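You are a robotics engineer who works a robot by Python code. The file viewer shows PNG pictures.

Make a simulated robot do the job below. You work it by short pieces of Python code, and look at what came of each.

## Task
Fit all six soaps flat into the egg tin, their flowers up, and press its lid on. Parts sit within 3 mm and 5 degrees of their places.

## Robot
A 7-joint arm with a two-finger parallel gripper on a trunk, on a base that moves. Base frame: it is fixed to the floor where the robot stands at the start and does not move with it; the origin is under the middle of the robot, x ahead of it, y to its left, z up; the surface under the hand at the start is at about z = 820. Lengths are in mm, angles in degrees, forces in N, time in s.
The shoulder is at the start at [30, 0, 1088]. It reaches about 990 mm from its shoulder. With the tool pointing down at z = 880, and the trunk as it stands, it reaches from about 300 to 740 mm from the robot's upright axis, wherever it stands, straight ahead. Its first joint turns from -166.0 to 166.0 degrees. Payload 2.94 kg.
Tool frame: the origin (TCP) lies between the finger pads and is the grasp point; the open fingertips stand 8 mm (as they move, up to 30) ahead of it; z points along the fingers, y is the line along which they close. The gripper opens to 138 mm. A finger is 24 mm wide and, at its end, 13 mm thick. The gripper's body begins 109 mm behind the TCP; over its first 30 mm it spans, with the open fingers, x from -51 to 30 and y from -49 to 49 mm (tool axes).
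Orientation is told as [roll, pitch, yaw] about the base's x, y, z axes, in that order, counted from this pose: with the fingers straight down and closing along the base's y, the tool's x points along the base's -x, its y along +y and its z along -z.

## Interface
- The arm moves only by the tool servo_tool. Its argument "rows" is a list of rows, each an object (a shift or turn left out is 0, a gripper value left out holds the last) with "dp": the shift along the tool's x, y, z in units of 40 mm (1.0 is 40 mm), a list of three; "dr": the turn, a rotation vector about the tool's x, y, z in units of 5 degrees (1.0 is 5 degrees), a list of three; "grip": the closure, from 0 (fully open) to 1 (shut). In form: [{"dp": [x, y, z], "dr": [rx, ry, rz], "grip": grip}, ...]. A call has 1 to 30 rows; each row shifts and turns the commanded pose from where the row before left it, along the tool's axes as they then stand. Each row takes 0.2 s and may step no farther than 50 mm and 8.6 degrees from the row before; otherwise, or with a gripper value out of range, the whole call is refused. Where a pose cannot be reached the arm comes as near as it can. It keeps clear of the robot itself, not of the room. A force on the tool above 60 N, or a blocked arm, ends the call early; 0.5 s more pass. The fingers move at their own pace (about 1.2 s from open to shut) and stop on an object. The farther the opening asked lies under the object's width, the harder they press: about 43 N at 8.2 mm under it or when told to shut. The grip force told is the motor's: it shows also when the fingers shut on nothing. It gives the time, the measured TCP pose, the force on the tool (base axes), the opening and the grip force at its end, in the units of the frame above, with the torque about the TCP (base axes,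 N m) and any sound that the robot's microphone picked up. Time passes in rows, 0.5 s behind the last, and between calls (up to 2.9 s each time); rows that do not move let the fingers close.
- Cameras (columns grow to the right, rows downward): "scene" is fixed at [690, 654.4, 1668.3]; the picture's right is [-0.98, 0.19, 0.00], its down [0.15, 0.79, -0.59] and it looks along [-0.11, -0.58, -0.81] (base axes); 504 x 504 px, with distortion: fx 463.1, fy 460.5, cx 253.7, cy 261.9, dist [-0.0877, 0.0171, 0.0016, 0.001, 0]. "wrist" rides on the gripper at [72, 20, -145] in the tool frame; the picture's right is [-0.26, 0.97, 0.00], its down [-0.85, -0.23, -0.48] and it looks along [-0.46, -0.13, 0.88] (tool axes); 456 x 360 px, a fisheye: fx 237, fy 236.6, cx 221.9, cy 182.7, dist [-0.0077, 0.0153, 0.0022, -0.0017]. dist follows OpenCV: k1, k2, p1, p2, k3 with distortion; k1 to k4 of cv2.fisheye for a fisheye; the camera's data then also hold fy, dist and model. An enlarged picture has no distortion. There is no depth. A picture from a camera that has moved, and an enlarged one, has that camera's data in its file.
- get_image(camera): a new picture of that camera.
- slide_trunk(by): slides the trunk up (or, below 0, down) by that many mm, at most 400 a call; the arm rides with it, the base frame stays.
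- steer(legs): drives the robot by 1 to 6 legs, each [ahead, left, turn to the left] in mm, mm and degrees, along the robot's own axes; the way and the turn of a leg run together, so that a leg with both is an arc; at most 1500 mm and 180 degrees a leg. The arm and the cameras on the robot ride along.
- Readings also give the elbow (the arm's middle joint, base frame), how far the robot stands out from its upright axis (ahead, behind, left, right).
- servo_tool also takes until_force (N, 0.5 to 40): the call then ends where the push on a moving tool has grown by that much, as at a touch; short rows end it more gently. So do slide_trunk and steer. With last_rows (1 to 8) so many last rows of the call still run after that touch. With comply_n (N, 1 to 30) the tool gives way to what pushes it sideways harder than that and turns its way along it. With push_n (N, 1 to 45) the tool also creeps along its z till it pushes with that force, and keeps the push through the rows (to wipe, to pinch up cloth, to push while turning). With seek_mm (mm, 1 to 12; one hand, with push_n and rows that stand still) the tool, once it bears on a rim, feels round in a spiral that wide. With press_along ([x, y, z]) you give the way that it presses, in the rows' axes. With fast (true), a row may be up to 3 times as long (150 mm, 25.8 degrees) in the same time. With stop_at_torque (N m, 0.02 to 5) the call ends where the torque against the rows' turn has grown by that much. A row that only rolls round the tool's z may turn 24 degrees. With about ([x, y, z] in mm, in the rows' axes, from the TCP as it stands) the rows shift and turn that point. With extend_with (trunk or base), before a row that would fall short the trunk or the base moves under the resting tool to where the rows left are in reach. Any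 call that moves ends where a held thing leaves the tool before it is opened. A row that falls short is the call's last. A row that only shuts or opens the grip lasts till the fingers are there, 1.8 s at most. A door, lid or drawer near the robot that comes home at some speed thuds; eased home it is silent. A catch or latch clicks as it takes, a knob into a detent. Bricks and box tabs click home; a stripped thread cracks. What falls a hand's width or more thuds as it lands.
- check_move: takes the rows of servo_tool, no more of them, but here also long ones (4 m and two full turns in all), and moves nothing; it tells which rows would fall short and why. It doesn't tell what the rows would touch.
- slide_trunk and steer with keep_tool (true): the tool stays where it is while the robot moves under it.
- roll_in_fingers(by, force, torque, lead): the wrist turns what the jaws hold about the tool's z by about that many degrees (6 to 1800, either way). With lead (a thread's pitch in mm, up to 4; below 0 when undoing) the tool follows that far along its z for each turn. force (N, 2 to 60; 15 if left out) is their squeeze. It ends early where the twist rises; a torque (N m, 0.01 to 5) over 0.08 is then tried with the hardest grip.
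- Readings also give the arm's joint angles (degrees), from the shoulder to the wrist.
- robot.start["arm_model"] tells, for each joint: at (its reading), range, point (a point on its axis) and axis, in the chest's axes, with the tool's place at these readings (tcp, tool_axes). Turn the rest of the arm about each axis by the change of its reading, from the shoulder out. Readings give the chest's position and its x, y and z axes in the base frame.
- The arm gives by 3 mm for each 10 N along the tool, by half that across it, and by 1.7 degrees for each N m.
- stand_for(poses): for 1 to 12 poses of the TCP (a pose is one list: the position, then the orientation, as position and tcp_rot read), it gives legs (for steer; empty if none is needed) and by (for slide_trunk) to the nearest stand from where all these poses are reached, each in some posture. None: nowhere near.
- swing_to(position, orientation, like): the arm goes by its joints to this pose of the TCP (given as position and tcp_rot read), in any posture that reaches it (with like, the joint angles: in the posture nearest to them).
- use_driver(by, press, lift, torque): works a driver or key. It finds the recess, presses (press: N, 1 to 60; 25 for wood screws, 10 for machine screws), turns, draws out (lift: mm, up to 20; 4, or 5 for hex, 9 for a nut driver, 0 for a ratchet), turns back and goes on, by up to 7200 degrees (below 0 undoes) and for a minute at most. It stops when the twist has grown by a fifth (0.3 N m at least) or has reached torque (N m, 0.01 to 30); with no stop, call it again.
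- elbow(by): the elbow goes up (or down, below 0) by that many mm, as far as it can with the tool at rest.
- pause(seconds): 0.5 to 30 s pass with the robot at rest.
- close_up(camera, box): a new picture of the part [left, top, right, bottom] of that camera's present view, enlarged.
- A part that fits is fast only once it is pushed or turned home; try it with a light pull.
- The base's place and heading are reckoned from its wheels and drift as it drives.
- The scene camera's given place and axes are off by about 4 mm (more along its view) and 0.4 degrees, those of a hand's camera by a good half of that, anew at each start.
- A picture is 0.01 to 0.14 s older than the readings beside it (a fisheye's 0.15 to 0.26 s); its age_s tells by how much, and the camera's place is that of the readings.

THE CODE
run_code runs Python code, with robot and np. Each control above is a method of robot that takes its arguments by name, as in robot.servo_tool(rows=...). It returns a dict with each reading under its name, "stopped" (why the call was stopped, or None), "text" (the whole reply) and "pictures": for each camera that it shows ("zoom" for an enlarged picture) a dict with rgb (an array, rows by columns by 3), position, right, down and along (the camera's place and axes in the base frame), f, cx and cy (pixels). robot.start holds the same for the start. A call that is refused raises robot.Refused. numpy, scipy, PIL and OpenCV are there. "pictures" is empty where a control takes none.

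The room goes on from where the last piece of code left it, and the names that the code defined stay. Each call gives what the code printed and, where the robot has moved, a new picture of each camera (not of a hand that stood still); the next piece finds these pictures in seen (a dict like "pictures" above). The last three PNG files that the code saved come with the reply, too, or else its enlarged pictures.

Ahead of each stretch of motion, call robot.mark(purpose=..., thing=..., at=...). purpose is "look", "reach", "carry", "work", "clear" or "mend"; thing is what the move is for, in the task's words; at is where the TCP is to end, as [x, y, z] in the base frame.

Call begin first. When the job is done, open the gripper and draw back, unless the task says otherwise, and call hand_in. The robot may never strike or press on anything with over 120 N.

Request:
begin()

```text
The code runs in /workdir/runs/start0.
time: 0.0
position: [429.1, -141.0, 1099.3]
tcp_rot: [0.0, 0.0, -0.1]
force: [0.0, 0.1, -0.2]
wrist_torque: [-0.03, -0.01, 0.03]
finger_gap: 137.9
finger_force: 0.1
joint angles: [2.2, 7.4, -19.0, 99.8, 2.5, 73.2, -21.7]
elbow: [110.9, -12.0, 1440.4]
trunk travel left (down, up): [-308.0, 146.0]
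robot x, y, heading: [-1.7, 1.0, 0.0]
stands out: [480.0, 283.0, 283.0, 283.0]
chest position: [0.0, 0.7, 1087.0]
chest axes: [[1.0, 0.0, 0.0], [0.0, 1.0, 0.0], [0.0, 0.0, 1.0]]
at 0 s; pictures: scene, wrist
```

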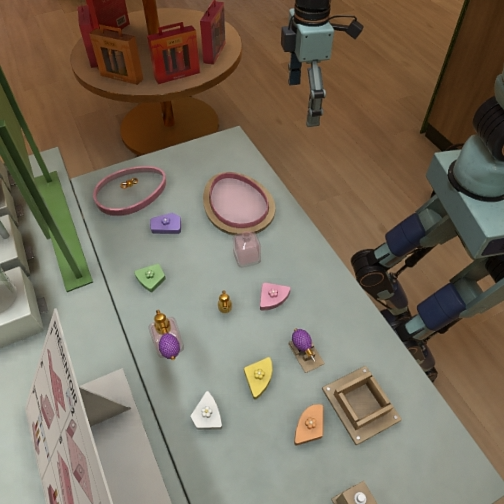

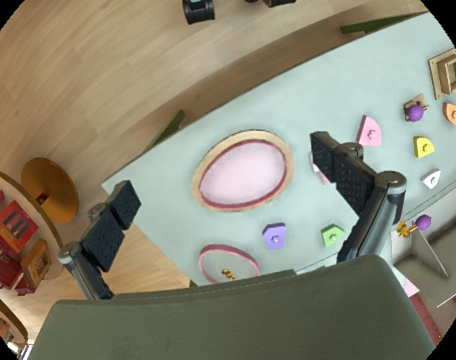

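```python
print(robot.start.keys())
for k,v in robot.start['pictures'].items():
    print(k,{a:b for a,b in v.items() if a!='rgb'})
print(robot.start['arm_model'])
r1=robot.close_up(camera='scene',box=[80,140,300,360])
r2=robot.close_up(camera='scene',box=[160,260,380,480])
r3=robot.close_up(camera='scene',box=[0,290,210,500])
print(r1['text']); print({a:(b if a!='rgb' else b.shape) for a,b in r1['pictures']['zoom'].items()})
```

```text
dict_keys(['stopped', 'text', 'time', 'position', 'tcp_rot', 'force', 'wrist_torque', 'finger_gap', 'finger_force', 'joint angles', 'elbow', 'trunk travel left (down, up)', 'robot x, y, heading', 'stands out', 'chest position', 'chest axes', 'pictures', 'arm_model'])
scene {'position': array([ 690. ,  654.4, 1668.3]), 'right': array([-0.9819,  0.1896,  0.    ]), 'down': array([ 0.1533,  0.7939, -0.5884]), 'along': array([-0.1116, -0.5777, -0.8086]), 'f': 463.1, 'cx': 253.7, 'cy': 261.9, 'fy': 460.5, 'dist': array([-0.0877,  0.0171,  0.0016,  0.001 ,  0.    ]), 'model': 'radial', 'age_s': 0.045}
wrist {'position': array([ 357. , -121.1, 1243.9]), 'right': array([0.2606, 0.9655, 0.002 ]), 'down': array([ 0.8477, -0.2299,  0.4781]), 'along': array([ 0.462 , -0.123 , -0.8783]), 'f': 237.0, 'cx': 221.9, 'cy': 182.7, 'fy': 236.6, 'dist': array([-0.0077,  0.0153,  0.0022, -0.0017]), 'model': 'fisheye', 'age_s': 0.153}
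{'at': [2.15, 7.41, -18.99, 99.8, 2.5, 73.18, -21.71], 'range': [[-164.0, 164.0], [-84.0, 118.0], [-147.0, 147.0], [2.0, 147.0], [-164.0, 164.0], [-115.0, 115.0], [-172.0, 172.0]], 'point': [[30.0, 0.0, -140.0], [30.0, 0.0, 0.0], [43.9, -0.5, 107.1], [108.0, -14.1, 352.8], [217.4, -56.0, 353.2], [429.0, -140.3, 284.4], [429.1, -140.3, 214.4]], 'axis': [[0.0, 0.0, -1.0], [0.0375, 0.9993, 0.0], [0.1289, -0.0048, 0.9917], [0.3579, 0.9328, -0.042], [0.8894, -0.3542, -0.289], [0.3699, 0.9291, -0.0003], [0.0003, -0.0004, -1.0]], 'slides': [False, False, False, False, False, False, False], 'tcp': [429.1, -140.4, 12.4], 'tool_axes': [[-1.0, 0.0001, -0.0003], [0.0001, 1.0, -0.0004], [0.0003, -0.0004, -1.0]]}
2.24 times; it has an f, cx and cy of its own
{'position': array([ 690. ,  654.4, 1668.3]), 'right': array([-0.9819,  0.1896,  0.    ]), 'down': array([ 0.1533,  0.7939, -0.5884]), 'along': array([-0.1116, -0.5777, -0.8086]), 'f': 1035.2, 'cx': 398.0, 'cy': 280.0, 'age_s': 0.045, 'rgb': (504, 504, 3)}
at 0 s; pictures: 002_zoom.png, 003_zoom.png, 004_zoom.png
```

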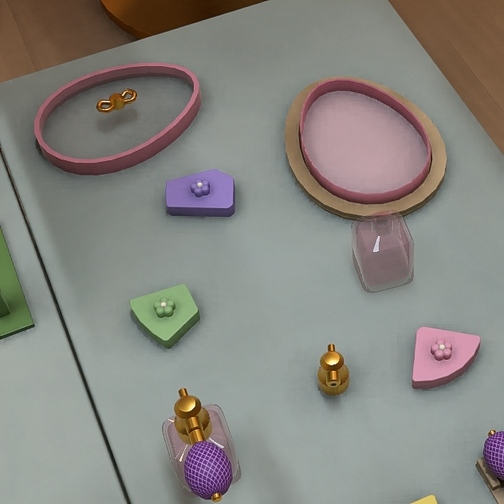

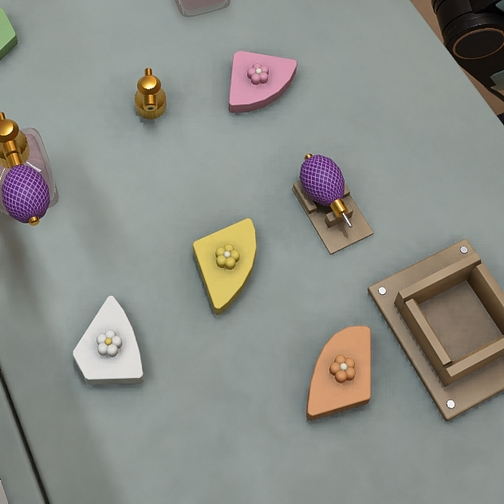

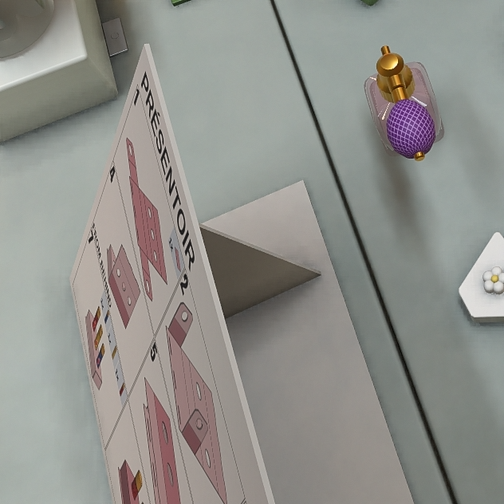

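```python
import cv2
from PIL import Image
def zoom(cam,cx,cy,h,hy=None):
    W,H=(504,504) if cam=='scene' else (456,360)
    hy=h*H/W if hy is None else hy
    r=robot.close_up(camera=cam,box=[int(round(cx-h)),int(round(cy-hy)),int(round(cx+h)),int(round(cy+hy))])
    return r['pictures']['zoom']
def ray(p,uv):
    uv=np.atleast_2d(np.array(uv,float))
    K=np.array([[p['f'],0,p['cx']],[0,p.get('fy',p['f']),p['cy']],[0,0,1]])
    if p.get('model')=='fisheye':
        xy=cv2.fisheye.undistortPoints(uv.reshape(-1,1,2),K,np.array(p['dist'],float)).reshape(-1,2)
    elif p.get('model')=='radial':
        xy=cv2.undistortPoints(uv.reshape(-1,1,2),K,np.array(p['dist'],float)).reshape(-1,2)
    else:
        xy=(uv-[p['cx'],p['cy']])/[K[0,0],K[1,1]]
    return xy[:,:1]*p['right']+xy[:,1:]*p['down']+p['along']
def onz(p,uv,z):
    d=ray(p,uv); t=(z-p['position'][2])/d[:,2]
    return p['position']+d*t[:,None]
def proj(p,X):
    X=np.atleast_2d(np.array(X,float))-p['position']
    R=np.array([p['right'],p['down'],p['along']])
    c=X@np.linalg.inv(R)
    K=np.array([[p['f'],0,p['cx']],[0,p.get('fy',p['f']),p['cy']],[0,0,1]])
    if p.get('model')=='fisheye':
        return cv2.fisheye.projectPoints(c.reshape(-1,1,3),np.zeros(3),np.zeros(3),K,np.array(p['dist'],float))[0].reshape(-1,2)
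    if p.get('model')=='radial':
        return cv2.projectPoints(c.reshape(-1,1,3),np.zeros(3),np.zeros(3),K,np.array(p['dist'],float))[0].reshape(-1,2)
    return c[:,:2]/c[:,2:]*[K[0,0],K[1,1]]+[p['cx'],p['cy']]
def save(name,a): Image.fromarray(np.ascontiguousarray(a).astype(np.uint8)).save(name)
sc={'purple':(166,223),'green':(150,276),'pink':(274,295),'yellow':(259,376),'white':(207,411),'orange':(310,424),'tin':(239,202),'lid':(130,188)}
Z={k:zoom('scene',*v,42) for k,v in sc.items()}
print(Z['tin']['rgb'].shape,Z['tin']['f'])
save('a.png',np.vstack([np.hstack([Z[k]['rgb'] for k in ['purple','green']]),np.hstack([Z[k]['rgb'] for k in ['pink','yellow']])]))
save('b.png',np.vstack([np.hstack([Z[k]['rgb'] for k in ['white','orange']]),np.hstack([Z[k]['rgb'] for k in ['tin','lid']])]))
wc={'tin':(243,170,60),'lid':(229,265,40),'purple':(274,236,38),'green':(333,236,38),'pink':(370,131,38),'yellow':(417,150,38)}
W0={k:zoom('wrist',*v) for k,v in wc.items()}
print([W0[k]['rgb'].shape for k in W0])
save('c.png',np.vstack([np.hstack([W0[k]['rgb'] for k in kk]) for kk in [['tin','lid'],['purple','green'],['pink','yellow']]]))
```

```text
(504, 504, 3) 2739.6
[(456, 456, 3), (456, 456, 3), (456, 456, 3), (456, 456, 3), (456, 456, 3), (456, 456, 3)]
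at 0 s; pictures: a.png, b.png, c.png
```

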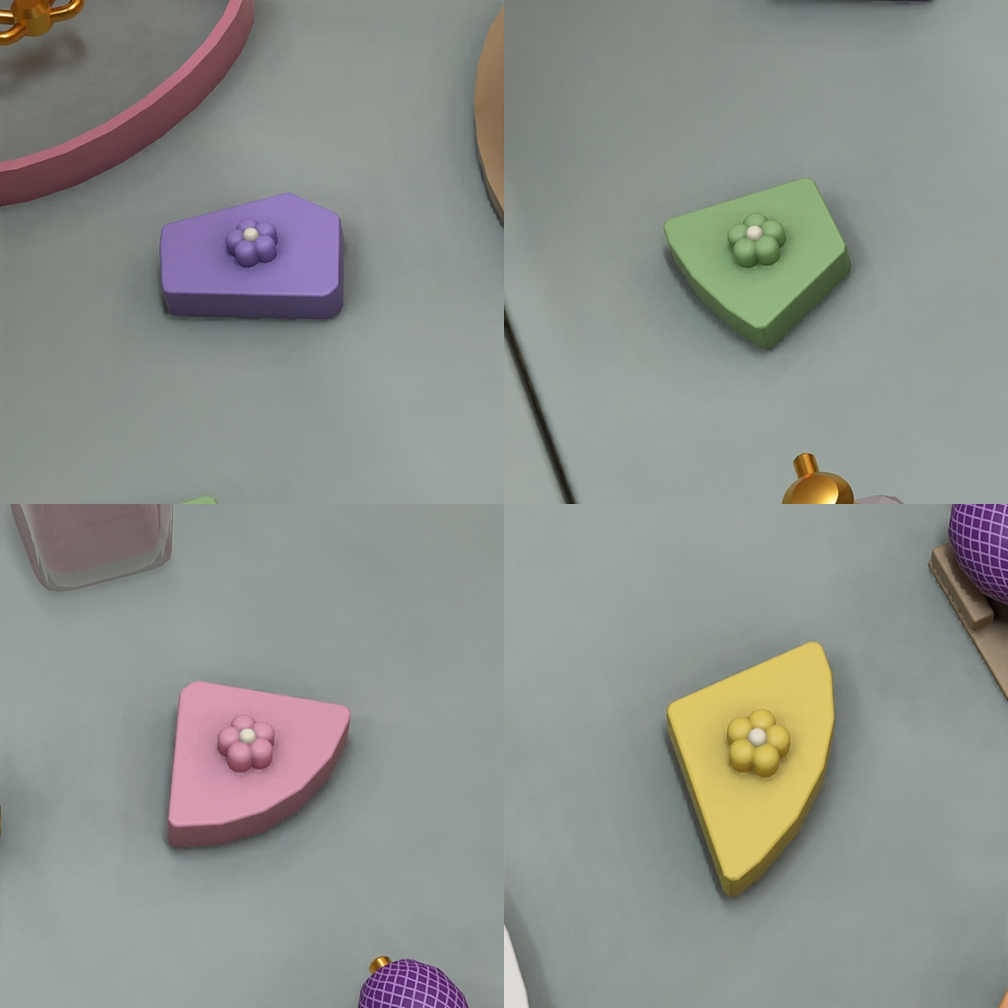

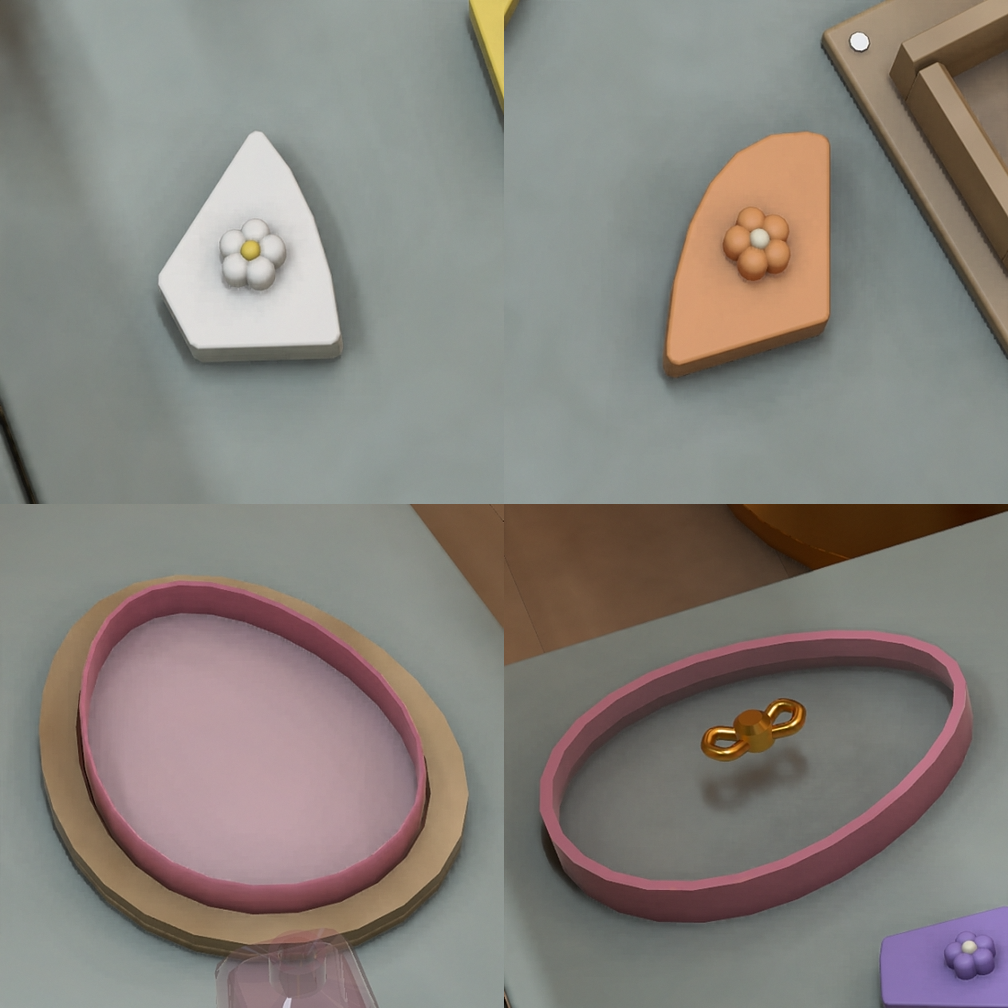

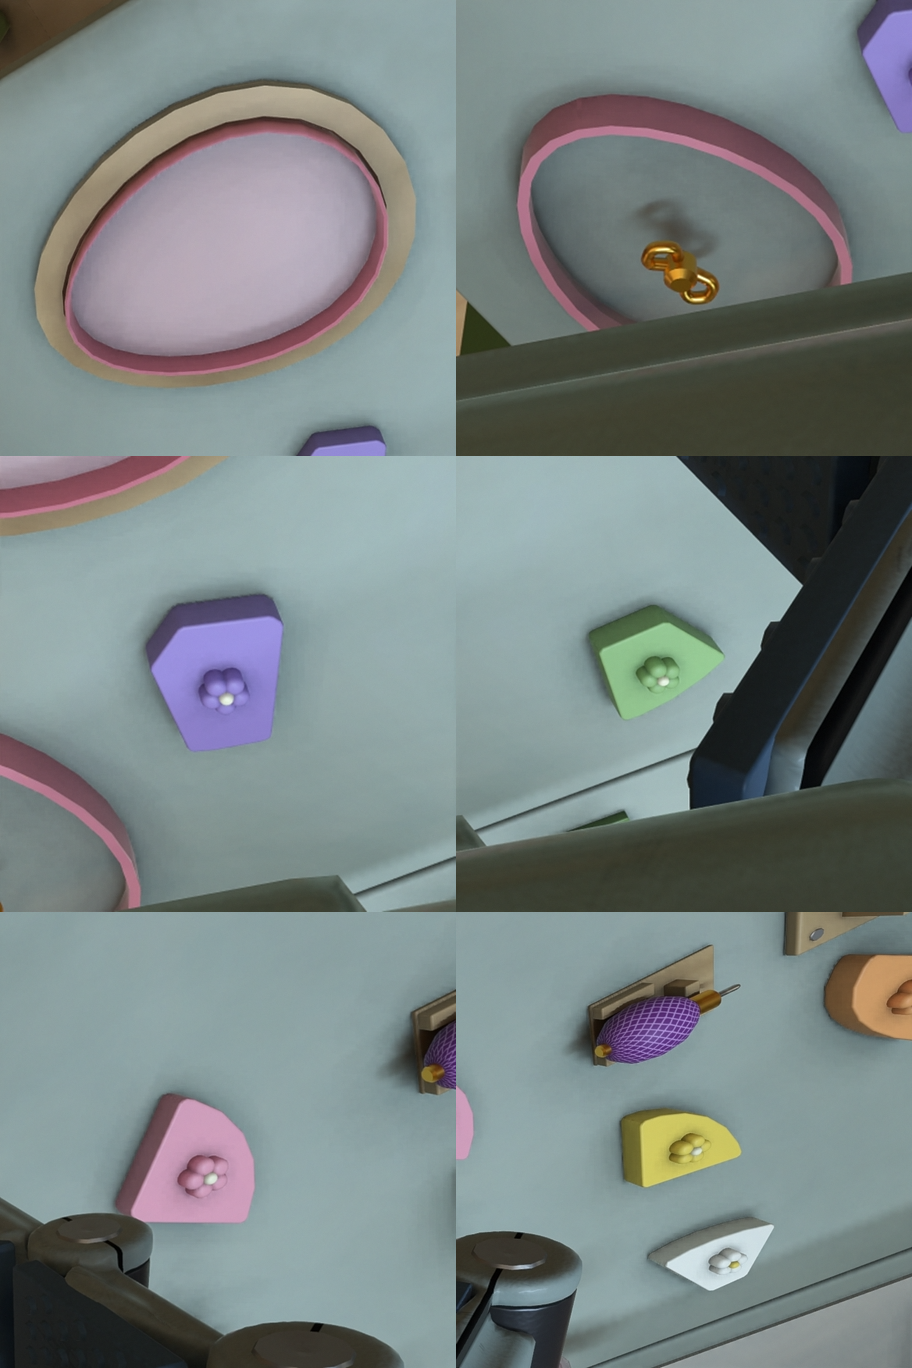

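```python
W0['white']=zoom('wrist',426,178,30,30)
W0['orange']=zoom('wrist',426,115,30,30)
save('a.png',np.hstack([W0['white']['rgb'],W0['orange']['rgb']]))
def tri(obs):
    A=np.zeros((3,3));b=np.zeros(3);L=[]
    for p,uv in obs:
        d=ray(p,uv)[0]; d/=np.linalg.norm(d); M=np.eye(3)-np.outer(d,d); A+=M; b+=M@p['position']; L.append((M,p['position']))
    X=np.linalg.solve(A,b)
    return X,[np.linalg.norm(M@(X-c)) for M,c in L]
np.set_printoptions(precision=2,suppress=True,linewidth=160)
fl={'purple':((251,234),(227,699-456)),'green':((753-504,232),(663-456,682-456)),'pink':((247,736-504),(211,1179-912)),'yellow':((758-504,736-504),(697-456,1151-912))}
for k,(a,b) in fl.items():
    print(k,*tri([(Z[k],a),(W0[k],b)]))
print('white',*tri([(Z['white'],(250,249)),(W0['yellow'],(735-456,1265-912))]))
print('lid knob',*tri([(Z['lid'],(752-504,719-504)),(W0['lid'],(681-456,279))]))
print('purple corner top',*tri([(Z['purple'],(164,293)),(W0['purple'],(270,737-456))]))
print('purple corner top',*tri([(Z['purple'],(164,227)),(W0['purple'],(191,750-456))]))
print('purple corner top',*tri([(Z['purple'],(289,194)),(W0['purple'],(152,664-456))]))
print('purple corner top',*tri([(Z['purple'],(335,292)),(W0['purple'],(280,620-456))]))
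print('purple corner bot',*tri([(Z['purple'],(339,316)),(W0['purple'],(270,596-456))]))
print({a:b for a,b in W0['yellow'].items() if a!='rgb'})
```

```text
purple [756.26 -96.74 840.04] [np.float64(2.9903066699061993), np.float64(2.9903066699062535)]
green [803.31  50.69 839.59] [np.float64(3.213061454736689), np.float64(3.2130614547367857)]
pink [547.77 148.72 839.87] [np.float64(2.573289761789235), np.float64(2.5732897617890815)]
yellow [612.13 321.67 838.99] [np.float64(2.855159071228295), np.float64(2.8551590712281496)]
white [720.36 375.95 838.67] [np.float64(3.2030020599144784), np.float64(3.2030020599143785)]
lid knob [ 836.89 -232.71  851.85] [np.float64(3.800581469703704), np.float64(3.8005814697037246)]
purple corner top [793.62 -81.17 829.74] [np.float64(3.1535638854735364), np.float64(3.153563885473536)]
purple corner top [ 791.59 -116.07  830.18] [np.float64(3.0360744083808475), np.float64(3.0360744083808027)]
purple corner top [ 739.54 -124.38  829.47] [np.float64(3.808837793386347), np.float64(3.8088377933863327)]
purple corner top [726.74 -68.15 831.43] [np.float64(2.454985033758369), np.float64(2.4549850337585917)]
purple corner bot [726.9  -68.61 815.7 ] [np.float64(2.7115564207861294), np.float64(2.7115564207861977)]
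{'position': array([ 357. , -121.1, 1243.9]), 'right': array([0.26, 0.97, 0.  ]), 'down': array([ 0.85, -0.23,  0.48]), 'along': array([ 0.46, -0.12, -0.88]), 'f': 603.2, 'cx': -471.4, 'cy': 356.8, 'age_s': 0.153}
at 0 s; pictures: a.png
```

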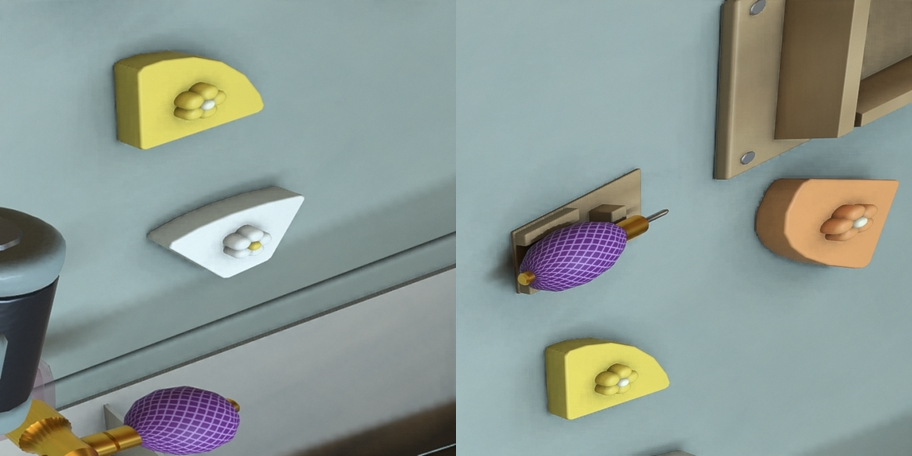

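```python
def rect(p,c,z,half,s=0.2):
    n=int(2*half/s)
    # image right = +x, image up = +y
    xs=c[0]+(np.arange(n)-n/2)*s; ys=c[1]-(np.arange(n)-n/2)*s
    X,Y=np.meshgrid(xs,ys)
    uv=proj(p,np.c_[X.ravel(),Y.ravel(),np.full(X.size,z)]).reshape(n,n,2).astype(np.float32)
    return cv2.remap(p['rgb'],uv[...,0],uv[...,1],cv2.INTER_CUBIC)
flp={'purple':(251,234),'green':(249,232),'pink':(247,232),'yellow':(254,232),'white':(250,249),'orange':(256,238)}
names=list(flp)
F0={k:onz(Z[k],flp[k],840)[0] for k in names}
print(F0)
R={k:rect(Z[k],F0[k],830,50) for k in names}
save('a.png',np.vstack([np.hstack([R[k] for k in names[:3]]),np.hstack([R[k] for k in names[3:]])]))
tc=onz(Z['tin'],(254,235),838)[0]; print(tc)
lc=onz(Z['lid'],(252,255),838)[0]; print(lc)
save('b.png',np.hstack([rect(Z['tin'],tc,838,110,0.3),rect(W0['tin'],tc,838,110,0.3)]))
save('c.png',np.hstack([rect(Z['lid'],lc,838,110,0.3),rect(W0['lid'],lc,838,110,0.3)]))
```

```text
{'purple': array([758.23, -99.98, 840.  ]), 'green': array([805.63,  48.04, 840.  ]), 'pink': array([550.03, 147.48, 840.  ]), 'yellow': array([614.77, 320.75, 840.  ]), 'white': array([723.1 , 374.69, 840.  ]), 'orange': array([542.75, 430.18, 840.  ])}
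[ 573.79 -135.35  838.  ]
[ 840.69 -227.64  838.  ]
at 0 s; pictures: a.png, b.png, c.png
```

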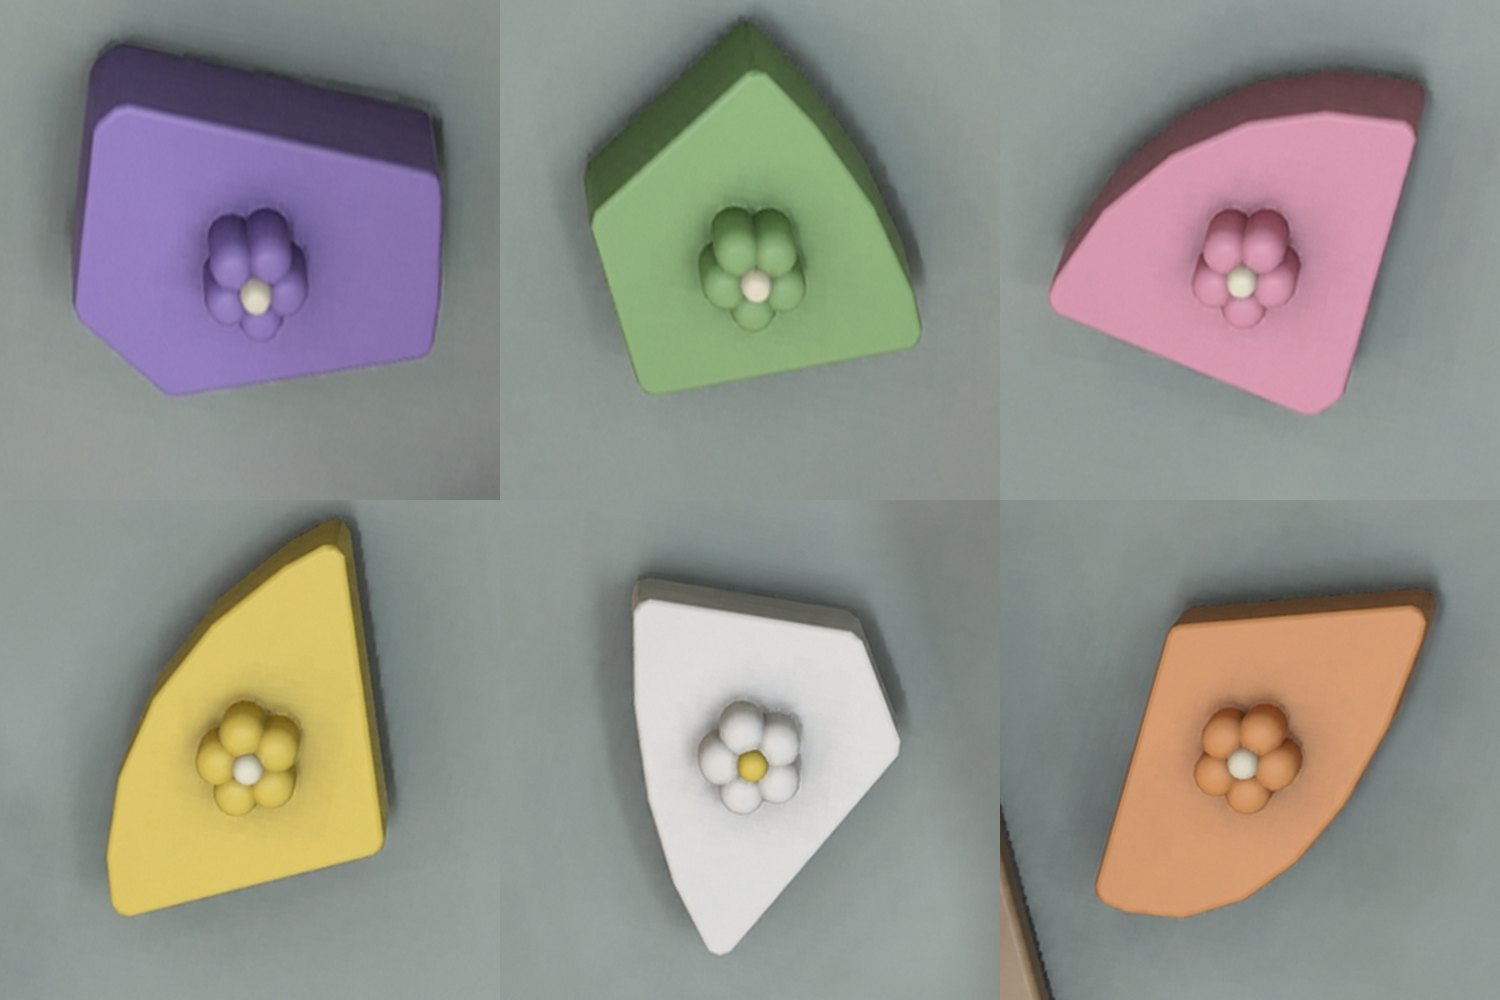

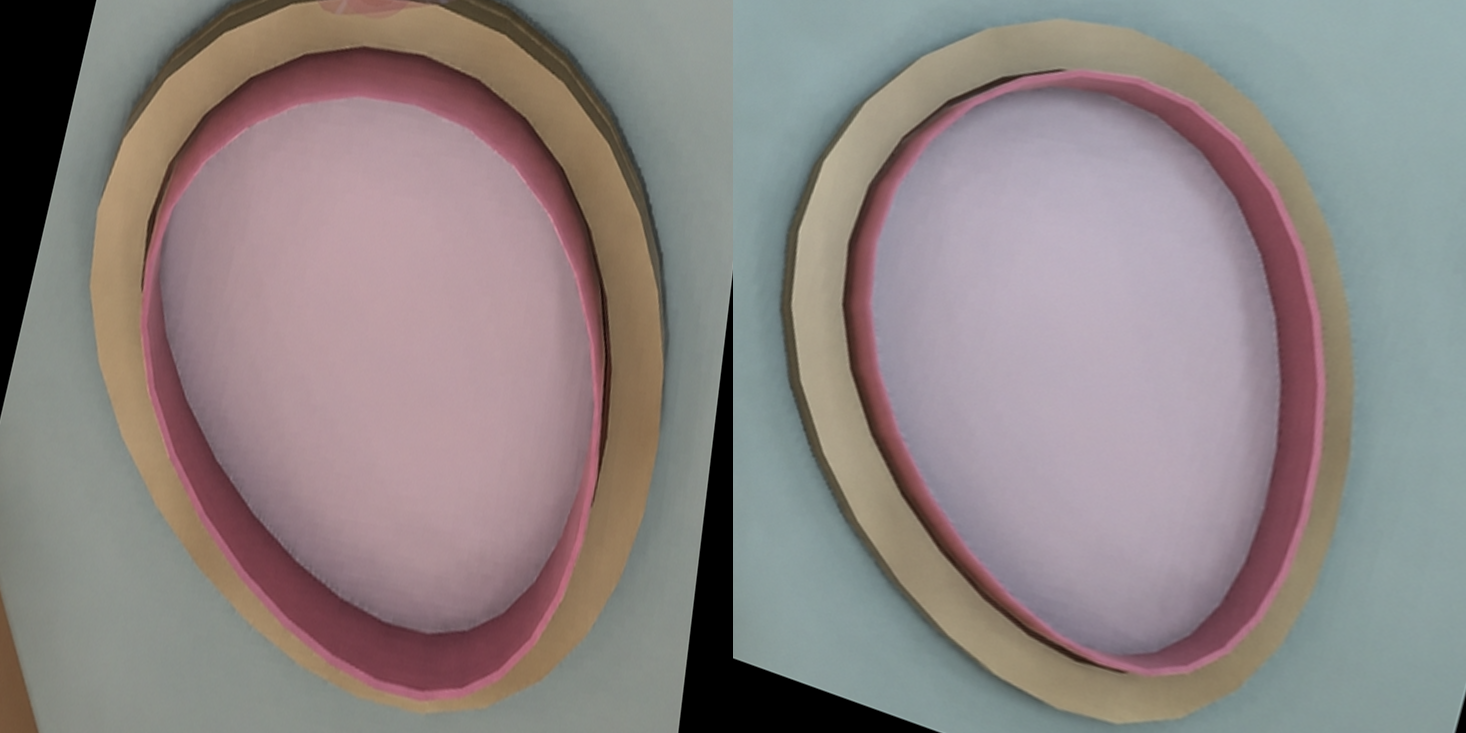

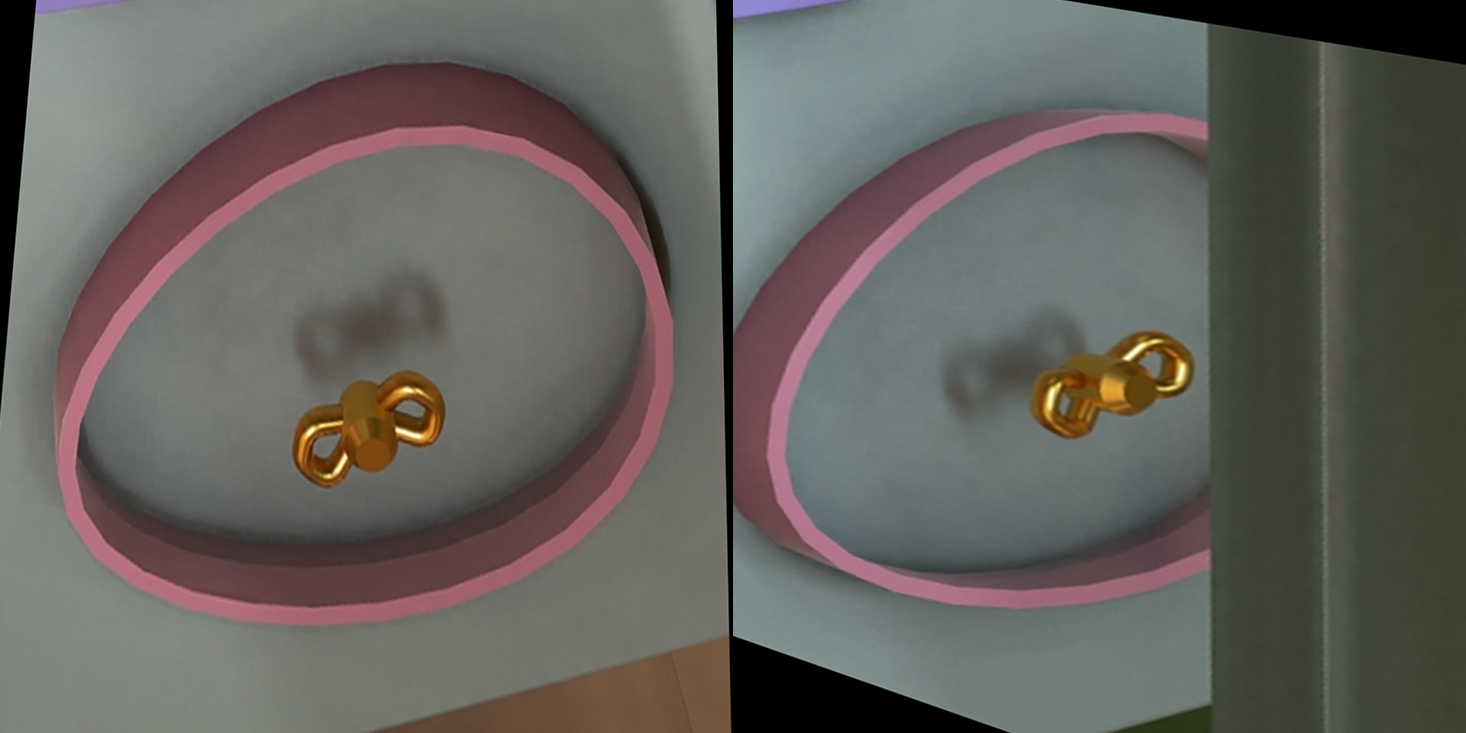

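```python
P0={'purple':[(128,104),(112,109),(96,126),(76,303),(80,318),(165,392),(178,396),(424,357),(433,346),(440,270),(440,190),(431,174)],
'green':[(593,218),(597,209),(749,71),(762,72),(820,127),(872,205),(912,290),(921,332),(914,345),(655,394),(642,385)],
'pink':[(1050,295),(1101,213),(1170,157),(1247,123),(1328,112),(1405,121),(1415,135),(1342,396),(1322,412),(1305,414),(1055,310)],
'yellow':[(328,545),(341,553),(383,840),(376,852),(128,915),(113,906),(107,858),(120,778),(157,700),(213,625),(288,565)],
'white':[(650,600),(636,608),(635,705),(648,800),(676,885),(712,950),(728,952),(899,752),(900,740),(860,640),(850,631)],
'orange':[(1180,626),(1170,634),(1097,887),(1102,902),(1125,912),(1182,917),(1243,900),(1298,860),(1347,800),(1391,720),(1425,622),(1415,606)]}
def area(P): return 0.5*np.sum(P[:,0]*np.roll(P[:,1],-1)-P[:,1]*np.roll(P[:,0],-1))
def cen(P):
    c=P[:,0]*np.roll(P[:,1],-1)-P[:,1]*np.roll(P[:,0],-1)
    return ((P+np.roll(P,-1,0))*c[:,None]).sum(0)/(3*c.sum())
PW={}
for i,k in enumerate(names):
    p=np.array(P0[k],float)-[500*(i%3),500*(i//3)]
    w=np.c_[F0[k][0]+(p[:,0]-250)*.2,F0[k][1]-(p[:,1]-250)*.2]
    if area(w)<0: w=w[::-1]
    PW[k]=w
    print(k,area(w),cen(w),F0[k][:2],np.linalg.norm(np.roll(w,-1,0)-w,axis=1).round(1))
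print(sum(area(w) for w in PW.values()))
save('a.png',rect(Z['tin'],(575,-145),838,100,0.15))
Wt=zoom('wrist',243,174,48,48)
save('b.png',rect(Wt,(575,-145),838,100,0.15))
try:
    import shapely; print('shapely',shapely.__version__)
except Exception as e: print(e)
import os; print(os.cpu_count())
```

```text
purple 3313.9399999999914 [ 758.71 -100.9 ] [758.23 -99.98] [ 3.4  4.7 35.6  3.1 22.5  2.7 49.8  2.8 15.3 16.   3.7 62.2]
green 2709.6600000000053 [805.74  48.01] [805.63  48.04] [ 3.2 52.7  3.   8.6 18.8 18.7 16.   2.6 41.1  2.  34.8]
pink 2809.1199999999917 [550.06 146.75] [550.03 147.48] [54.2  3.4  5.1 54.2  3.4 15.5 16.3 16.8 17.8 19.3  3.2]
yellow 2627.5000000000146 [615.11 320.39] [614.77 320.75] [19.2 18.7 17.3 16.2  9.7  3.5 51.2  2.8 58.   3.1  8.9]
white 2475.559999999983 [723.27 374.63] [723.1  374.69] [ 3.2 19.4 19.2 17.9 14.9  3.2 52.6  2.4 21.5  2.7 40.5]
orange 2619.440000000046 [542.97 429.68] [542.75 430.18] [ 2.6 52.7  3.2  5.  11.4 12.7 13.6 15.5 18.3 20.7  3.8 47.2]
16555.22000000003
No module named 'shapely'
2
at 0 s; pictures: a.png, b.png
```

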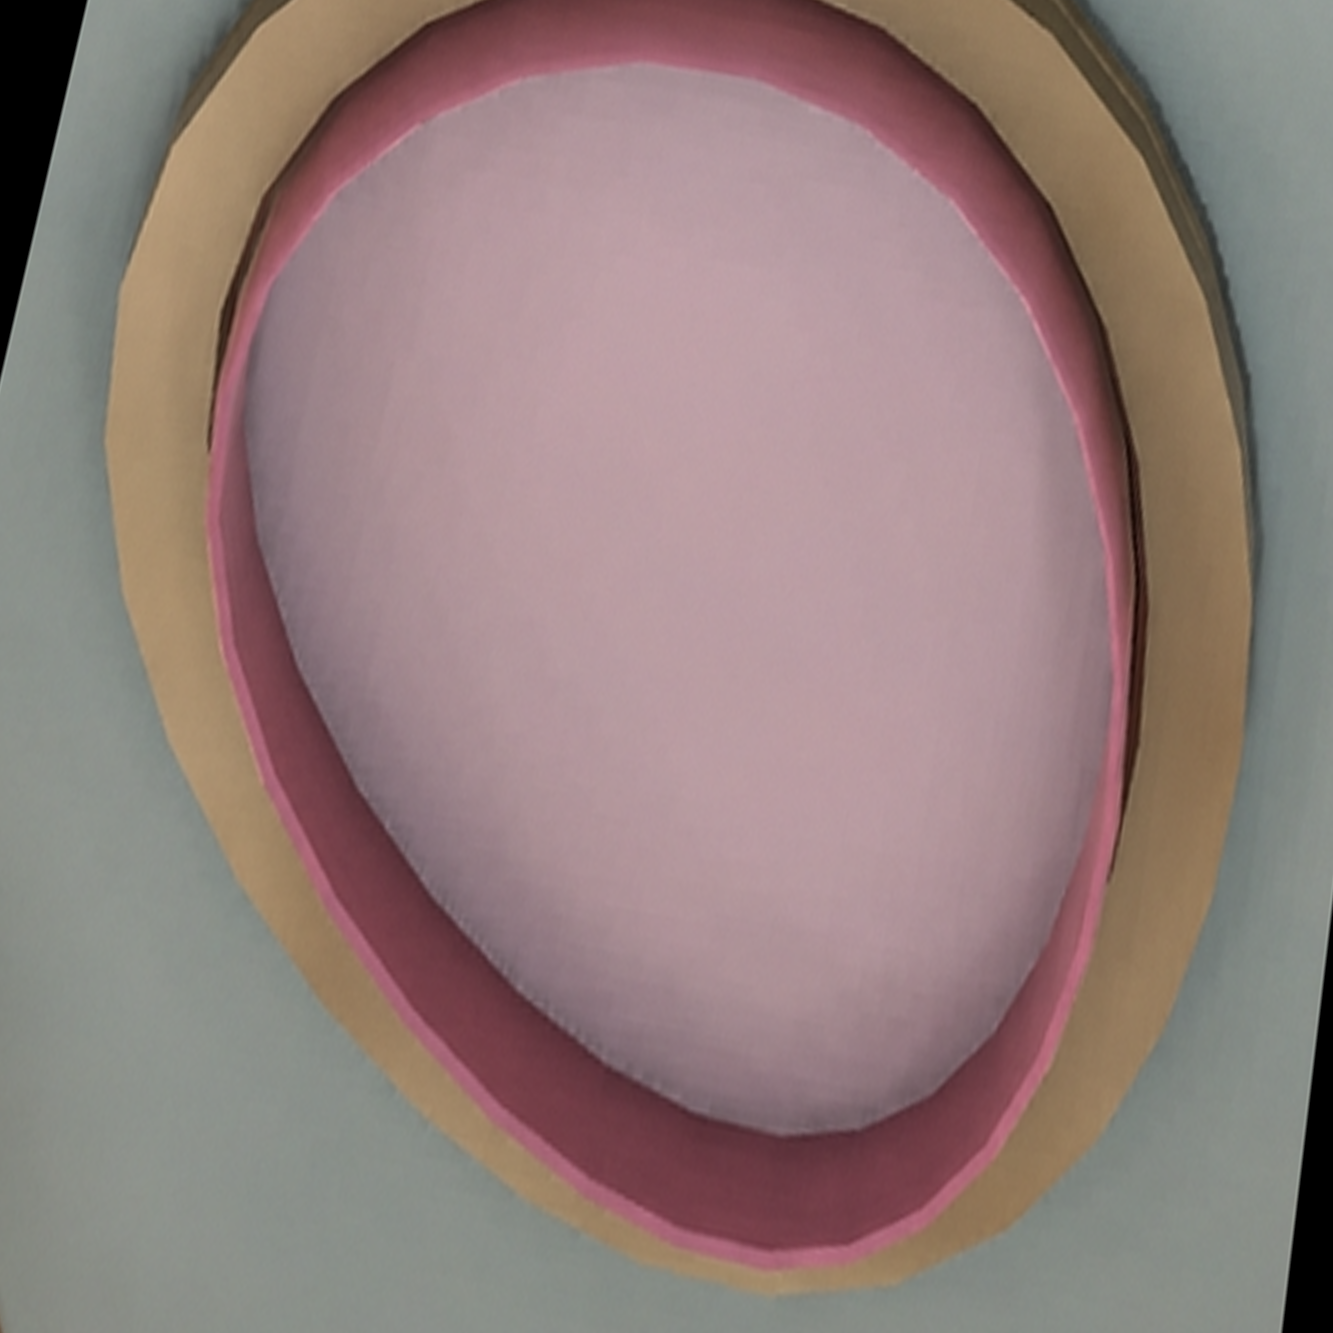

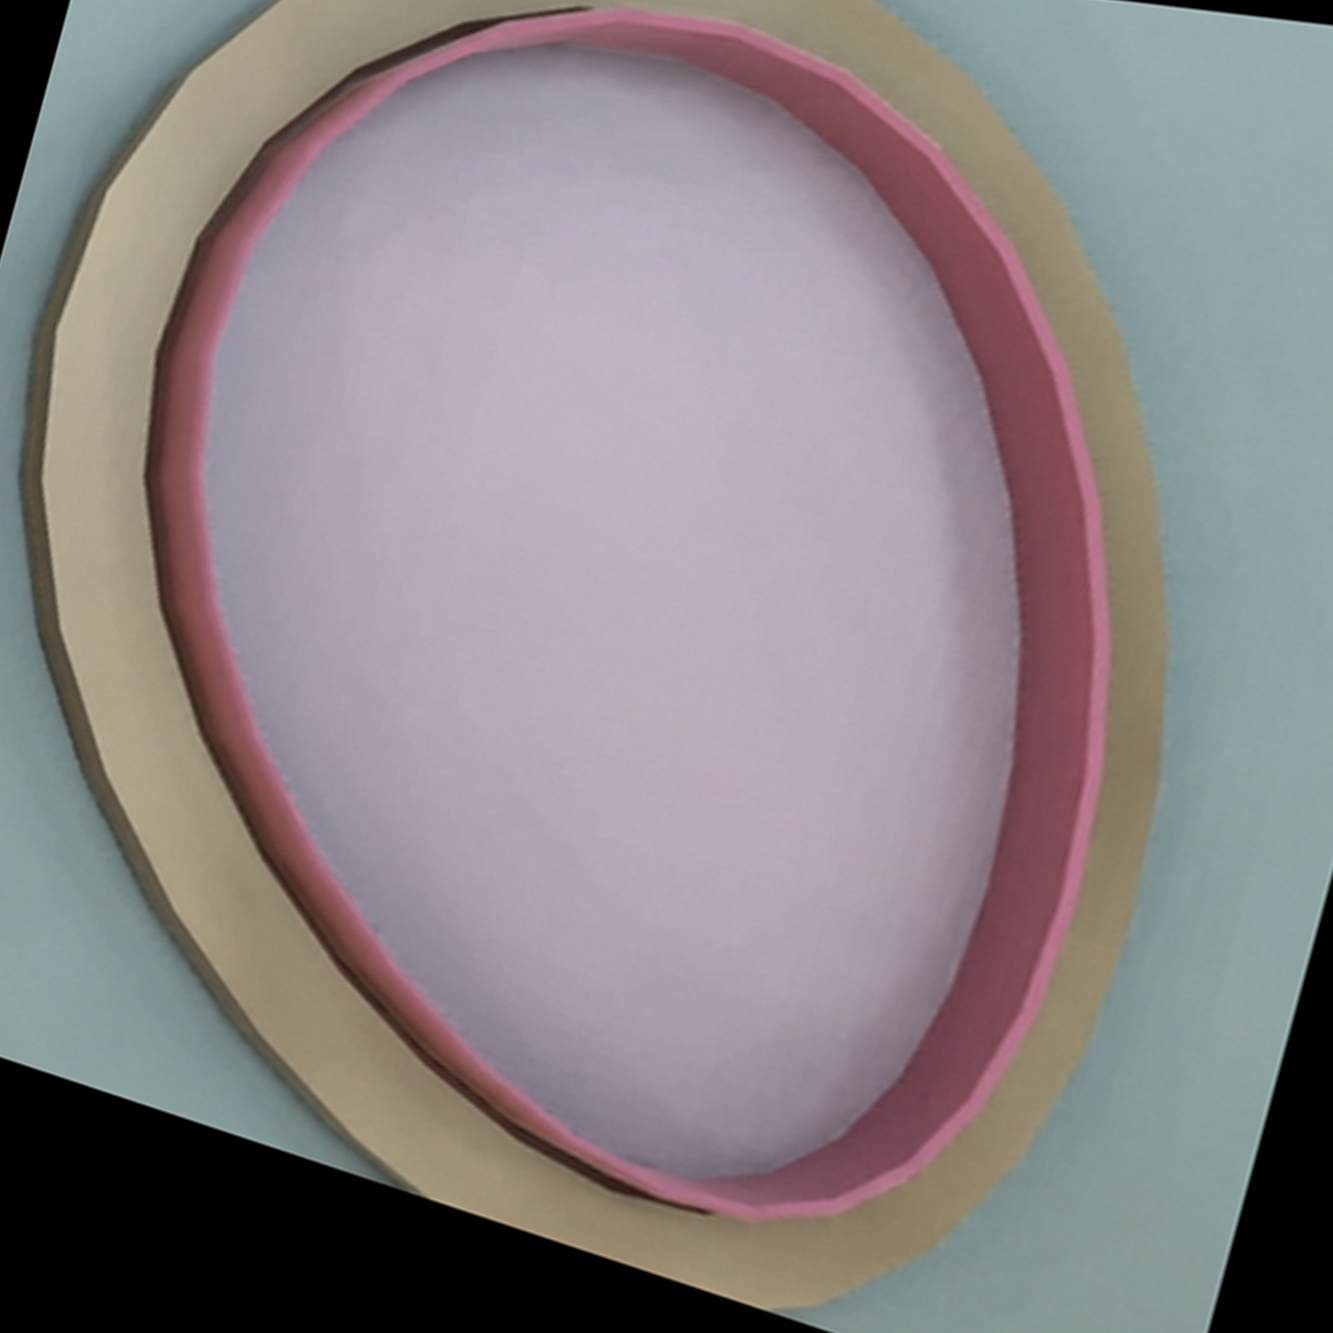

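```python
from scipy.optimize import least_squares, minimize
tw=np.array([(617,25),(735,37),(840,82),(930,160),(1002,260),(1055,378),(1086,508),(1094,645),(1083,780),(1058,905),(1018,1015),(965,1103),(903,1165),(832,1198),(755,1205),(670,1183),(580,1137),(490,1065),(405,972),(325,860),(258,735),(217,605),(203,475),(215,352),(255,240),(322,147),(408,78),(510,38)],float)
ts=np.array([(645,62),(760,78),(865,123),(953,200),(1025,300),(1078,420),(1106,550),(1113,688),(1103,822),(1078,948),(1040,1058),(985,1148),(922,1210),(850,1243),(775,1250),(690,1228),(600,1182),(508,1110),(420,1015),(340,900),(275,778),(235,648),(220,518),(233,392),(272,280),(338,190),(425,120),(528,78)],float)
def tow(p): return np.c_[575+(p[:,0]-666.5)*.15,-145-(p[:,1]-666.5)*.15]
def R2(a): a=np.radians(a); return np.array([[np.cos(a),-np.sin(a)],[np.sin(a),np.cos(a)]])
def egg(a,b,k,n=28):
    t=2*np.pi*np.arange(n)/n
    return np.c_[a*np.cos(t),b*np.sin(t)*(1-k*np.cos(t))]
for nm,pp in (('w',tw),('s',ts)):
    w=tow(pp); w=np.roll(w,-13,0); w=np.r_[w[:1],w[:0:-1]]
    f=lambda q:(egg(*q[:3])@R2(q[5]).T+q[3:5]-w).ravel()
    s=least_squares(f,[90,66,.15,575,-140,-75]); print(nm,s.x.round(3).tolist(),np.sqrt(np.mean(s.fun**2)),np.abs(s.fun).max())
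E=egg(*s.x[:3]); print(area(E), np.linalg.norm(np.roll(E,-1,0)-E,axis=1).round(1))
def normals(P):
    e=np.roll(P,-1,0)-P; n=np.c_[e[:,1],-e[:,0]]; n/=np.linalg.norm(n,axis=1)[:,None]; return n,(n*P).sum(1)
def sep(A,B):
    n,d=normals(A); s1=((B@n.T).min(0)-d).max()
    n,d=normals(B); s2=((A@n.T).min(0)-d).max()
    return max(s1,s2)
def wall(A,E):
    n,d=normals(E); return (d-A@n.T).min(1)
PL={k:PW[k]-cen(PW[k]) for k in names}
for k in names: print(k,PL[k].round(1).tolist())
```

```text
w [90.732, 63.914, 0.182, 575.905, -137.988, -74.577] 0.3698207547620822 0.9470823817708833
s [91.028, 64.342, 0.188, 578.857, -144.341, -74.683] 0.33410195969117507 0.8303330578910391
18246.032431183005 [11.9 13.3 15.5 17.7 19.4 20.4 20.7 20.3 19.4 18.4 17.7 17.2 17.1 17.1 17.1 17.1 17.2 17.7 18.4 19.4 20.3 20.7 20.4 19.4 17.7 15.5 13.3 11.9]
purple [[-24.9, 30.1], [-28.1, 29.1], [-31.3, 25.7], [-35.3, -9.7], [-34.5, -12.7], [-17.5, -27.5], [-14.9, -28.3], [34.3, -20.5], [36.1, -18.3], [37.5, -3.1], [37.5, 12.9], [35.7, 16.1]]
green [[-21.7, -27.0], [-19.1, -28.8], [32.7, -19.0], [34.1, -16.4], [32.3, -8.0], [24.3, 9.0], [13.9, 24.6], [2.3, 35.6], [-0.3, 35.8], [-30.7, 8.2], [-31.5, 6.4]]
pink [[-39.0, -11.3], [11.0, -32.1], [14.4, -31.7], [18.4, -28.5], [33.0, 23.7], [31.0, 26.5], [15.6, 28.3], [-0.6, 26.1], [-16.0, 19.3], [-29.8, 8.1], [-40.0, -8.3]]
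yellow [[7.3, 37.4], [-7.7, 25.4], [-18.9, 10.4], [-26.3, -5.2], [-28.9, -21.2], [-27.7, -30.8], [-24.7, -32.6], [24.9, -20.0], [26.3, -17.6], [17.9, 39.8], [15.3, 41.4]]
white [[-20.2, 30.1], [-23.0, 28.5], [-23.2, 9.1], [-20.6, -9.9], [-15.0, -26.9], [-7.8, -39.9], [-4.6, -40.3], [29.6, -0.3], [29.8, 2.1], [21.8, 22.1], [19.8, 23.9]]
orange [[-14.2, 25.3], [-16.2, 23.7], [-30.8, -26.9], [-29.8, -29.9], [-25.2, -31.9], [-13.8, -32.9], [-1.6, -29.5], [9.4, -21.5], [19.2, -9.5], [28.0, 6.5], [34.8, 26.1], [32.8, 29.3]]
at 0 s; pictures: none, as the robot has not moved
```

```python
def inset(P,g):
    n,d=normals(P); d=d-g
    return np.array([np.linalg.solve(np.array([n[i-1],n[i]]),[d[i-1],d[i]]) for i in range(len(P))])
curve={'purple':[8,9,10],'green':[3,4,5,6,7],'pink':[5,6,7,8,9,10],'yellow':[10,0,1,2,3,4,5],'white':[1,2,3,4,5],'orange':[3,4,5,6,7,8,9,10]}
Ei=inset(E,2.0)
def place(P,q): return P@R2(q[2]).T+q[:2]
seg=np.linalg.norm(np.roll(Ei,-1,0)-Ei,axis=1); cs=np.r_[0,np.cumsum(seg)]
def onE(s):
    s=np.mod(s,cs[-1]); EE=np.r_[Ei,Ei[:1]]
    return np.c_[np.interp(s,cs,EE[:,0]),np.interp(s,cs,EE[:,1])]
cands={}
for k in names:
    C=PL[k][curve[k]]; ch=np.linalg.norm(C[-1]-C[0]); L=[]
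    for s0 in np.arange(0,cs[-1],1.5):
        a=onE(np.array([s0]))[0]; ss=s0+np.arange(ch-1,ch*1.3,.1); B=onE(ss); j=np.argmin(np.abs(np.linalg.norm(B-a,axis=1)-ch)); b=B[j]
        ang=np.degrees(np.arctan2(*(b-a)[::-1])-np.arctan2(*(C[-1]-C[0])[::-1]))
        q=np.r_[a-R2(ang)@C[0],ang]
        Cm=np.r_[C,(C[1:]+C[:-1])/2]
        w=wall(place(Cm,q),Ei); err=np.abs(w).max()
        if err<1.3 and wall(place(PL[k],q),Ei).min()>-1.3: L.append((s0,ss[j],q,err,place(PL[k],q)))
    cands[k]=L; print(k,len(L))
sols=[]
def dfs(ch,rest):
    if not rest:
        sols.append(list(ch)); return
    last=ch[-1][1]
    for k in rest:
        for c in cands[k]:
            gap=(c[0]-last[1])%cs[-1]
            if 3<gap<11 and all(sep(c[4],o[1][4])>-1.0 for o in ch):
                dfs(ch+[(k,c)],[r for r in rest if r!=k])
import time; t0=time.time()
for c in cands['orange']:
    dfs([('orange',c)],[k for k in names if k!='orange'])
    if time.time()-t0>60: print('cut'); break
print(len(sols),time.time()-t0)
from collections import Counter
print(Counter((tuple(k for k,_ in s),round(s[0][1][0])) for s in sols))
```

```text
purple 215
green 74
pink 72
yellow 8
white 57
orange 2
1447 0.6388454437255859
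Counter({(('orange', 'purple', 'yellow', 'pink', 'green', 'white'), 462): 844, (('orange', 'purple', 'yellow', 'pink', 'green', 'white'), 464): 603})
at 0 s; pictures: none, as the robot has not moved
```

```python
best=max(sols,key=lambda s:min(sep(a[1][4],b[1][4]) for i,a in enumerate(s) for b in s[:i])-sum(c[3] for _,c in s)/6)
Q={k:c[2] for k,c in best}
def solve_layout(PL,E,Q):
    x0=np.r_[np.concatenate([Q[k] for k in names]),0]
    for it in range(3):
        Ps=[place(PL[k],x0[3*i:3*i+3]) for i,k in enumerate(names)]
        ax=[]
        for i in range(6):
            for j in range(i):
                if sep(Ps[i],Ps[j])>10: continue
                n,d=normals(Ps[i]); s1=((Ps[j]@n.T).min(0)-d)
                n,d=normals(Ps[j]); s2=((Ps[i]@n.T).min(0)-d)
                ax.append((i,j,s1.argmax()) if s1.max()>s2.max() else (j,i,s2.argmax()))
        def con(x):
            Ps=[place(PL[k],x[3*i:3*i+3]) for i,k in enumerate(names)]
            o=[wall(P,E) for P in Ps]
            for i,j,e in ax:
                n,d=normals(Ps[i]); o.append(Ps[j]@n[e]-d[e])
            return np.concatenate(o)-x[-1]
        r=minimize(lambda x:-x[-1],x0,constraints={'type':'ineq','fun':con},method='SLSQP',options={'maxiter':200}); x0=r.x
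    return {k:x0[3*i:3*i+3] for i,k in enumerate(names)},x0[-1]
Q,g=solve_layout(PL,E,Q); print(g,Q)
col={'purple':(140,110,200),'green':(130,180,120),'pink':(225,150,180),'yellow':(225,205,100),'white':(235,235,235),'orange':(220,150,100)}
TIN=np.array([577.5,-141,-74.6])
def draw_layout(PL,Q,E,TIN):
    im=np.full((1100,1100,3),60,np.uint8)
    px=lambda P:np.round((np.c_[P[:,0]-TIN[0],TIN[1]-P[:,1]]*5+550)*16).astype(np.int32)
    cv2.polylines(im,[px(place(E,TIN))],True,(255,100,140),1,cv2.LINE_AA,4)
    for k in names:
        cv2.fillPoly(im,[px(place(place(PL[k],Q[k]),TIN))],col[k],cv2.LINE_AA,4)
        c=place(Q[k][None,:2],TIN); cv2.circle(im,tuple(int(v) for v in px(c)[0]),50*16,(0,0,0),1,cv2.LINE_AA,4)
        print(k,c,(Q[k][2]+TIN[2]+180)%360-180)
    return im
save('a.png',draw_layout(PL,Q,E,TIN))
```

```text
1.354983905497243 {'purple': array([ 3.65, 23.78, 78.94]), 'green': array([ -14.34,  -38.03, -122.74]), 'pink': array([-61.45, -15.37,  88.73]), 'yellow': array([-44.76,  35.33, -31.32]), 'white': array([ 40.03, -26.94, 108.64]), 'orange': array([57.45, 15.9 , 84.21])}
purple [[ 601.39 -138.2 ]] 4.343664149753408
green [[ 537.03 -137.27]] 162.66031198105293
pink [[546.37 -85.84]] 14.131395756311633
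yellow [[599.68 -88.46]] -105.92460071521752
white [[ 562.15 -186.75]] 34.04318845109617
orange [[ 608.09 -192.17]] 9.607582752474428
at 0 s; pictures: a.png
```

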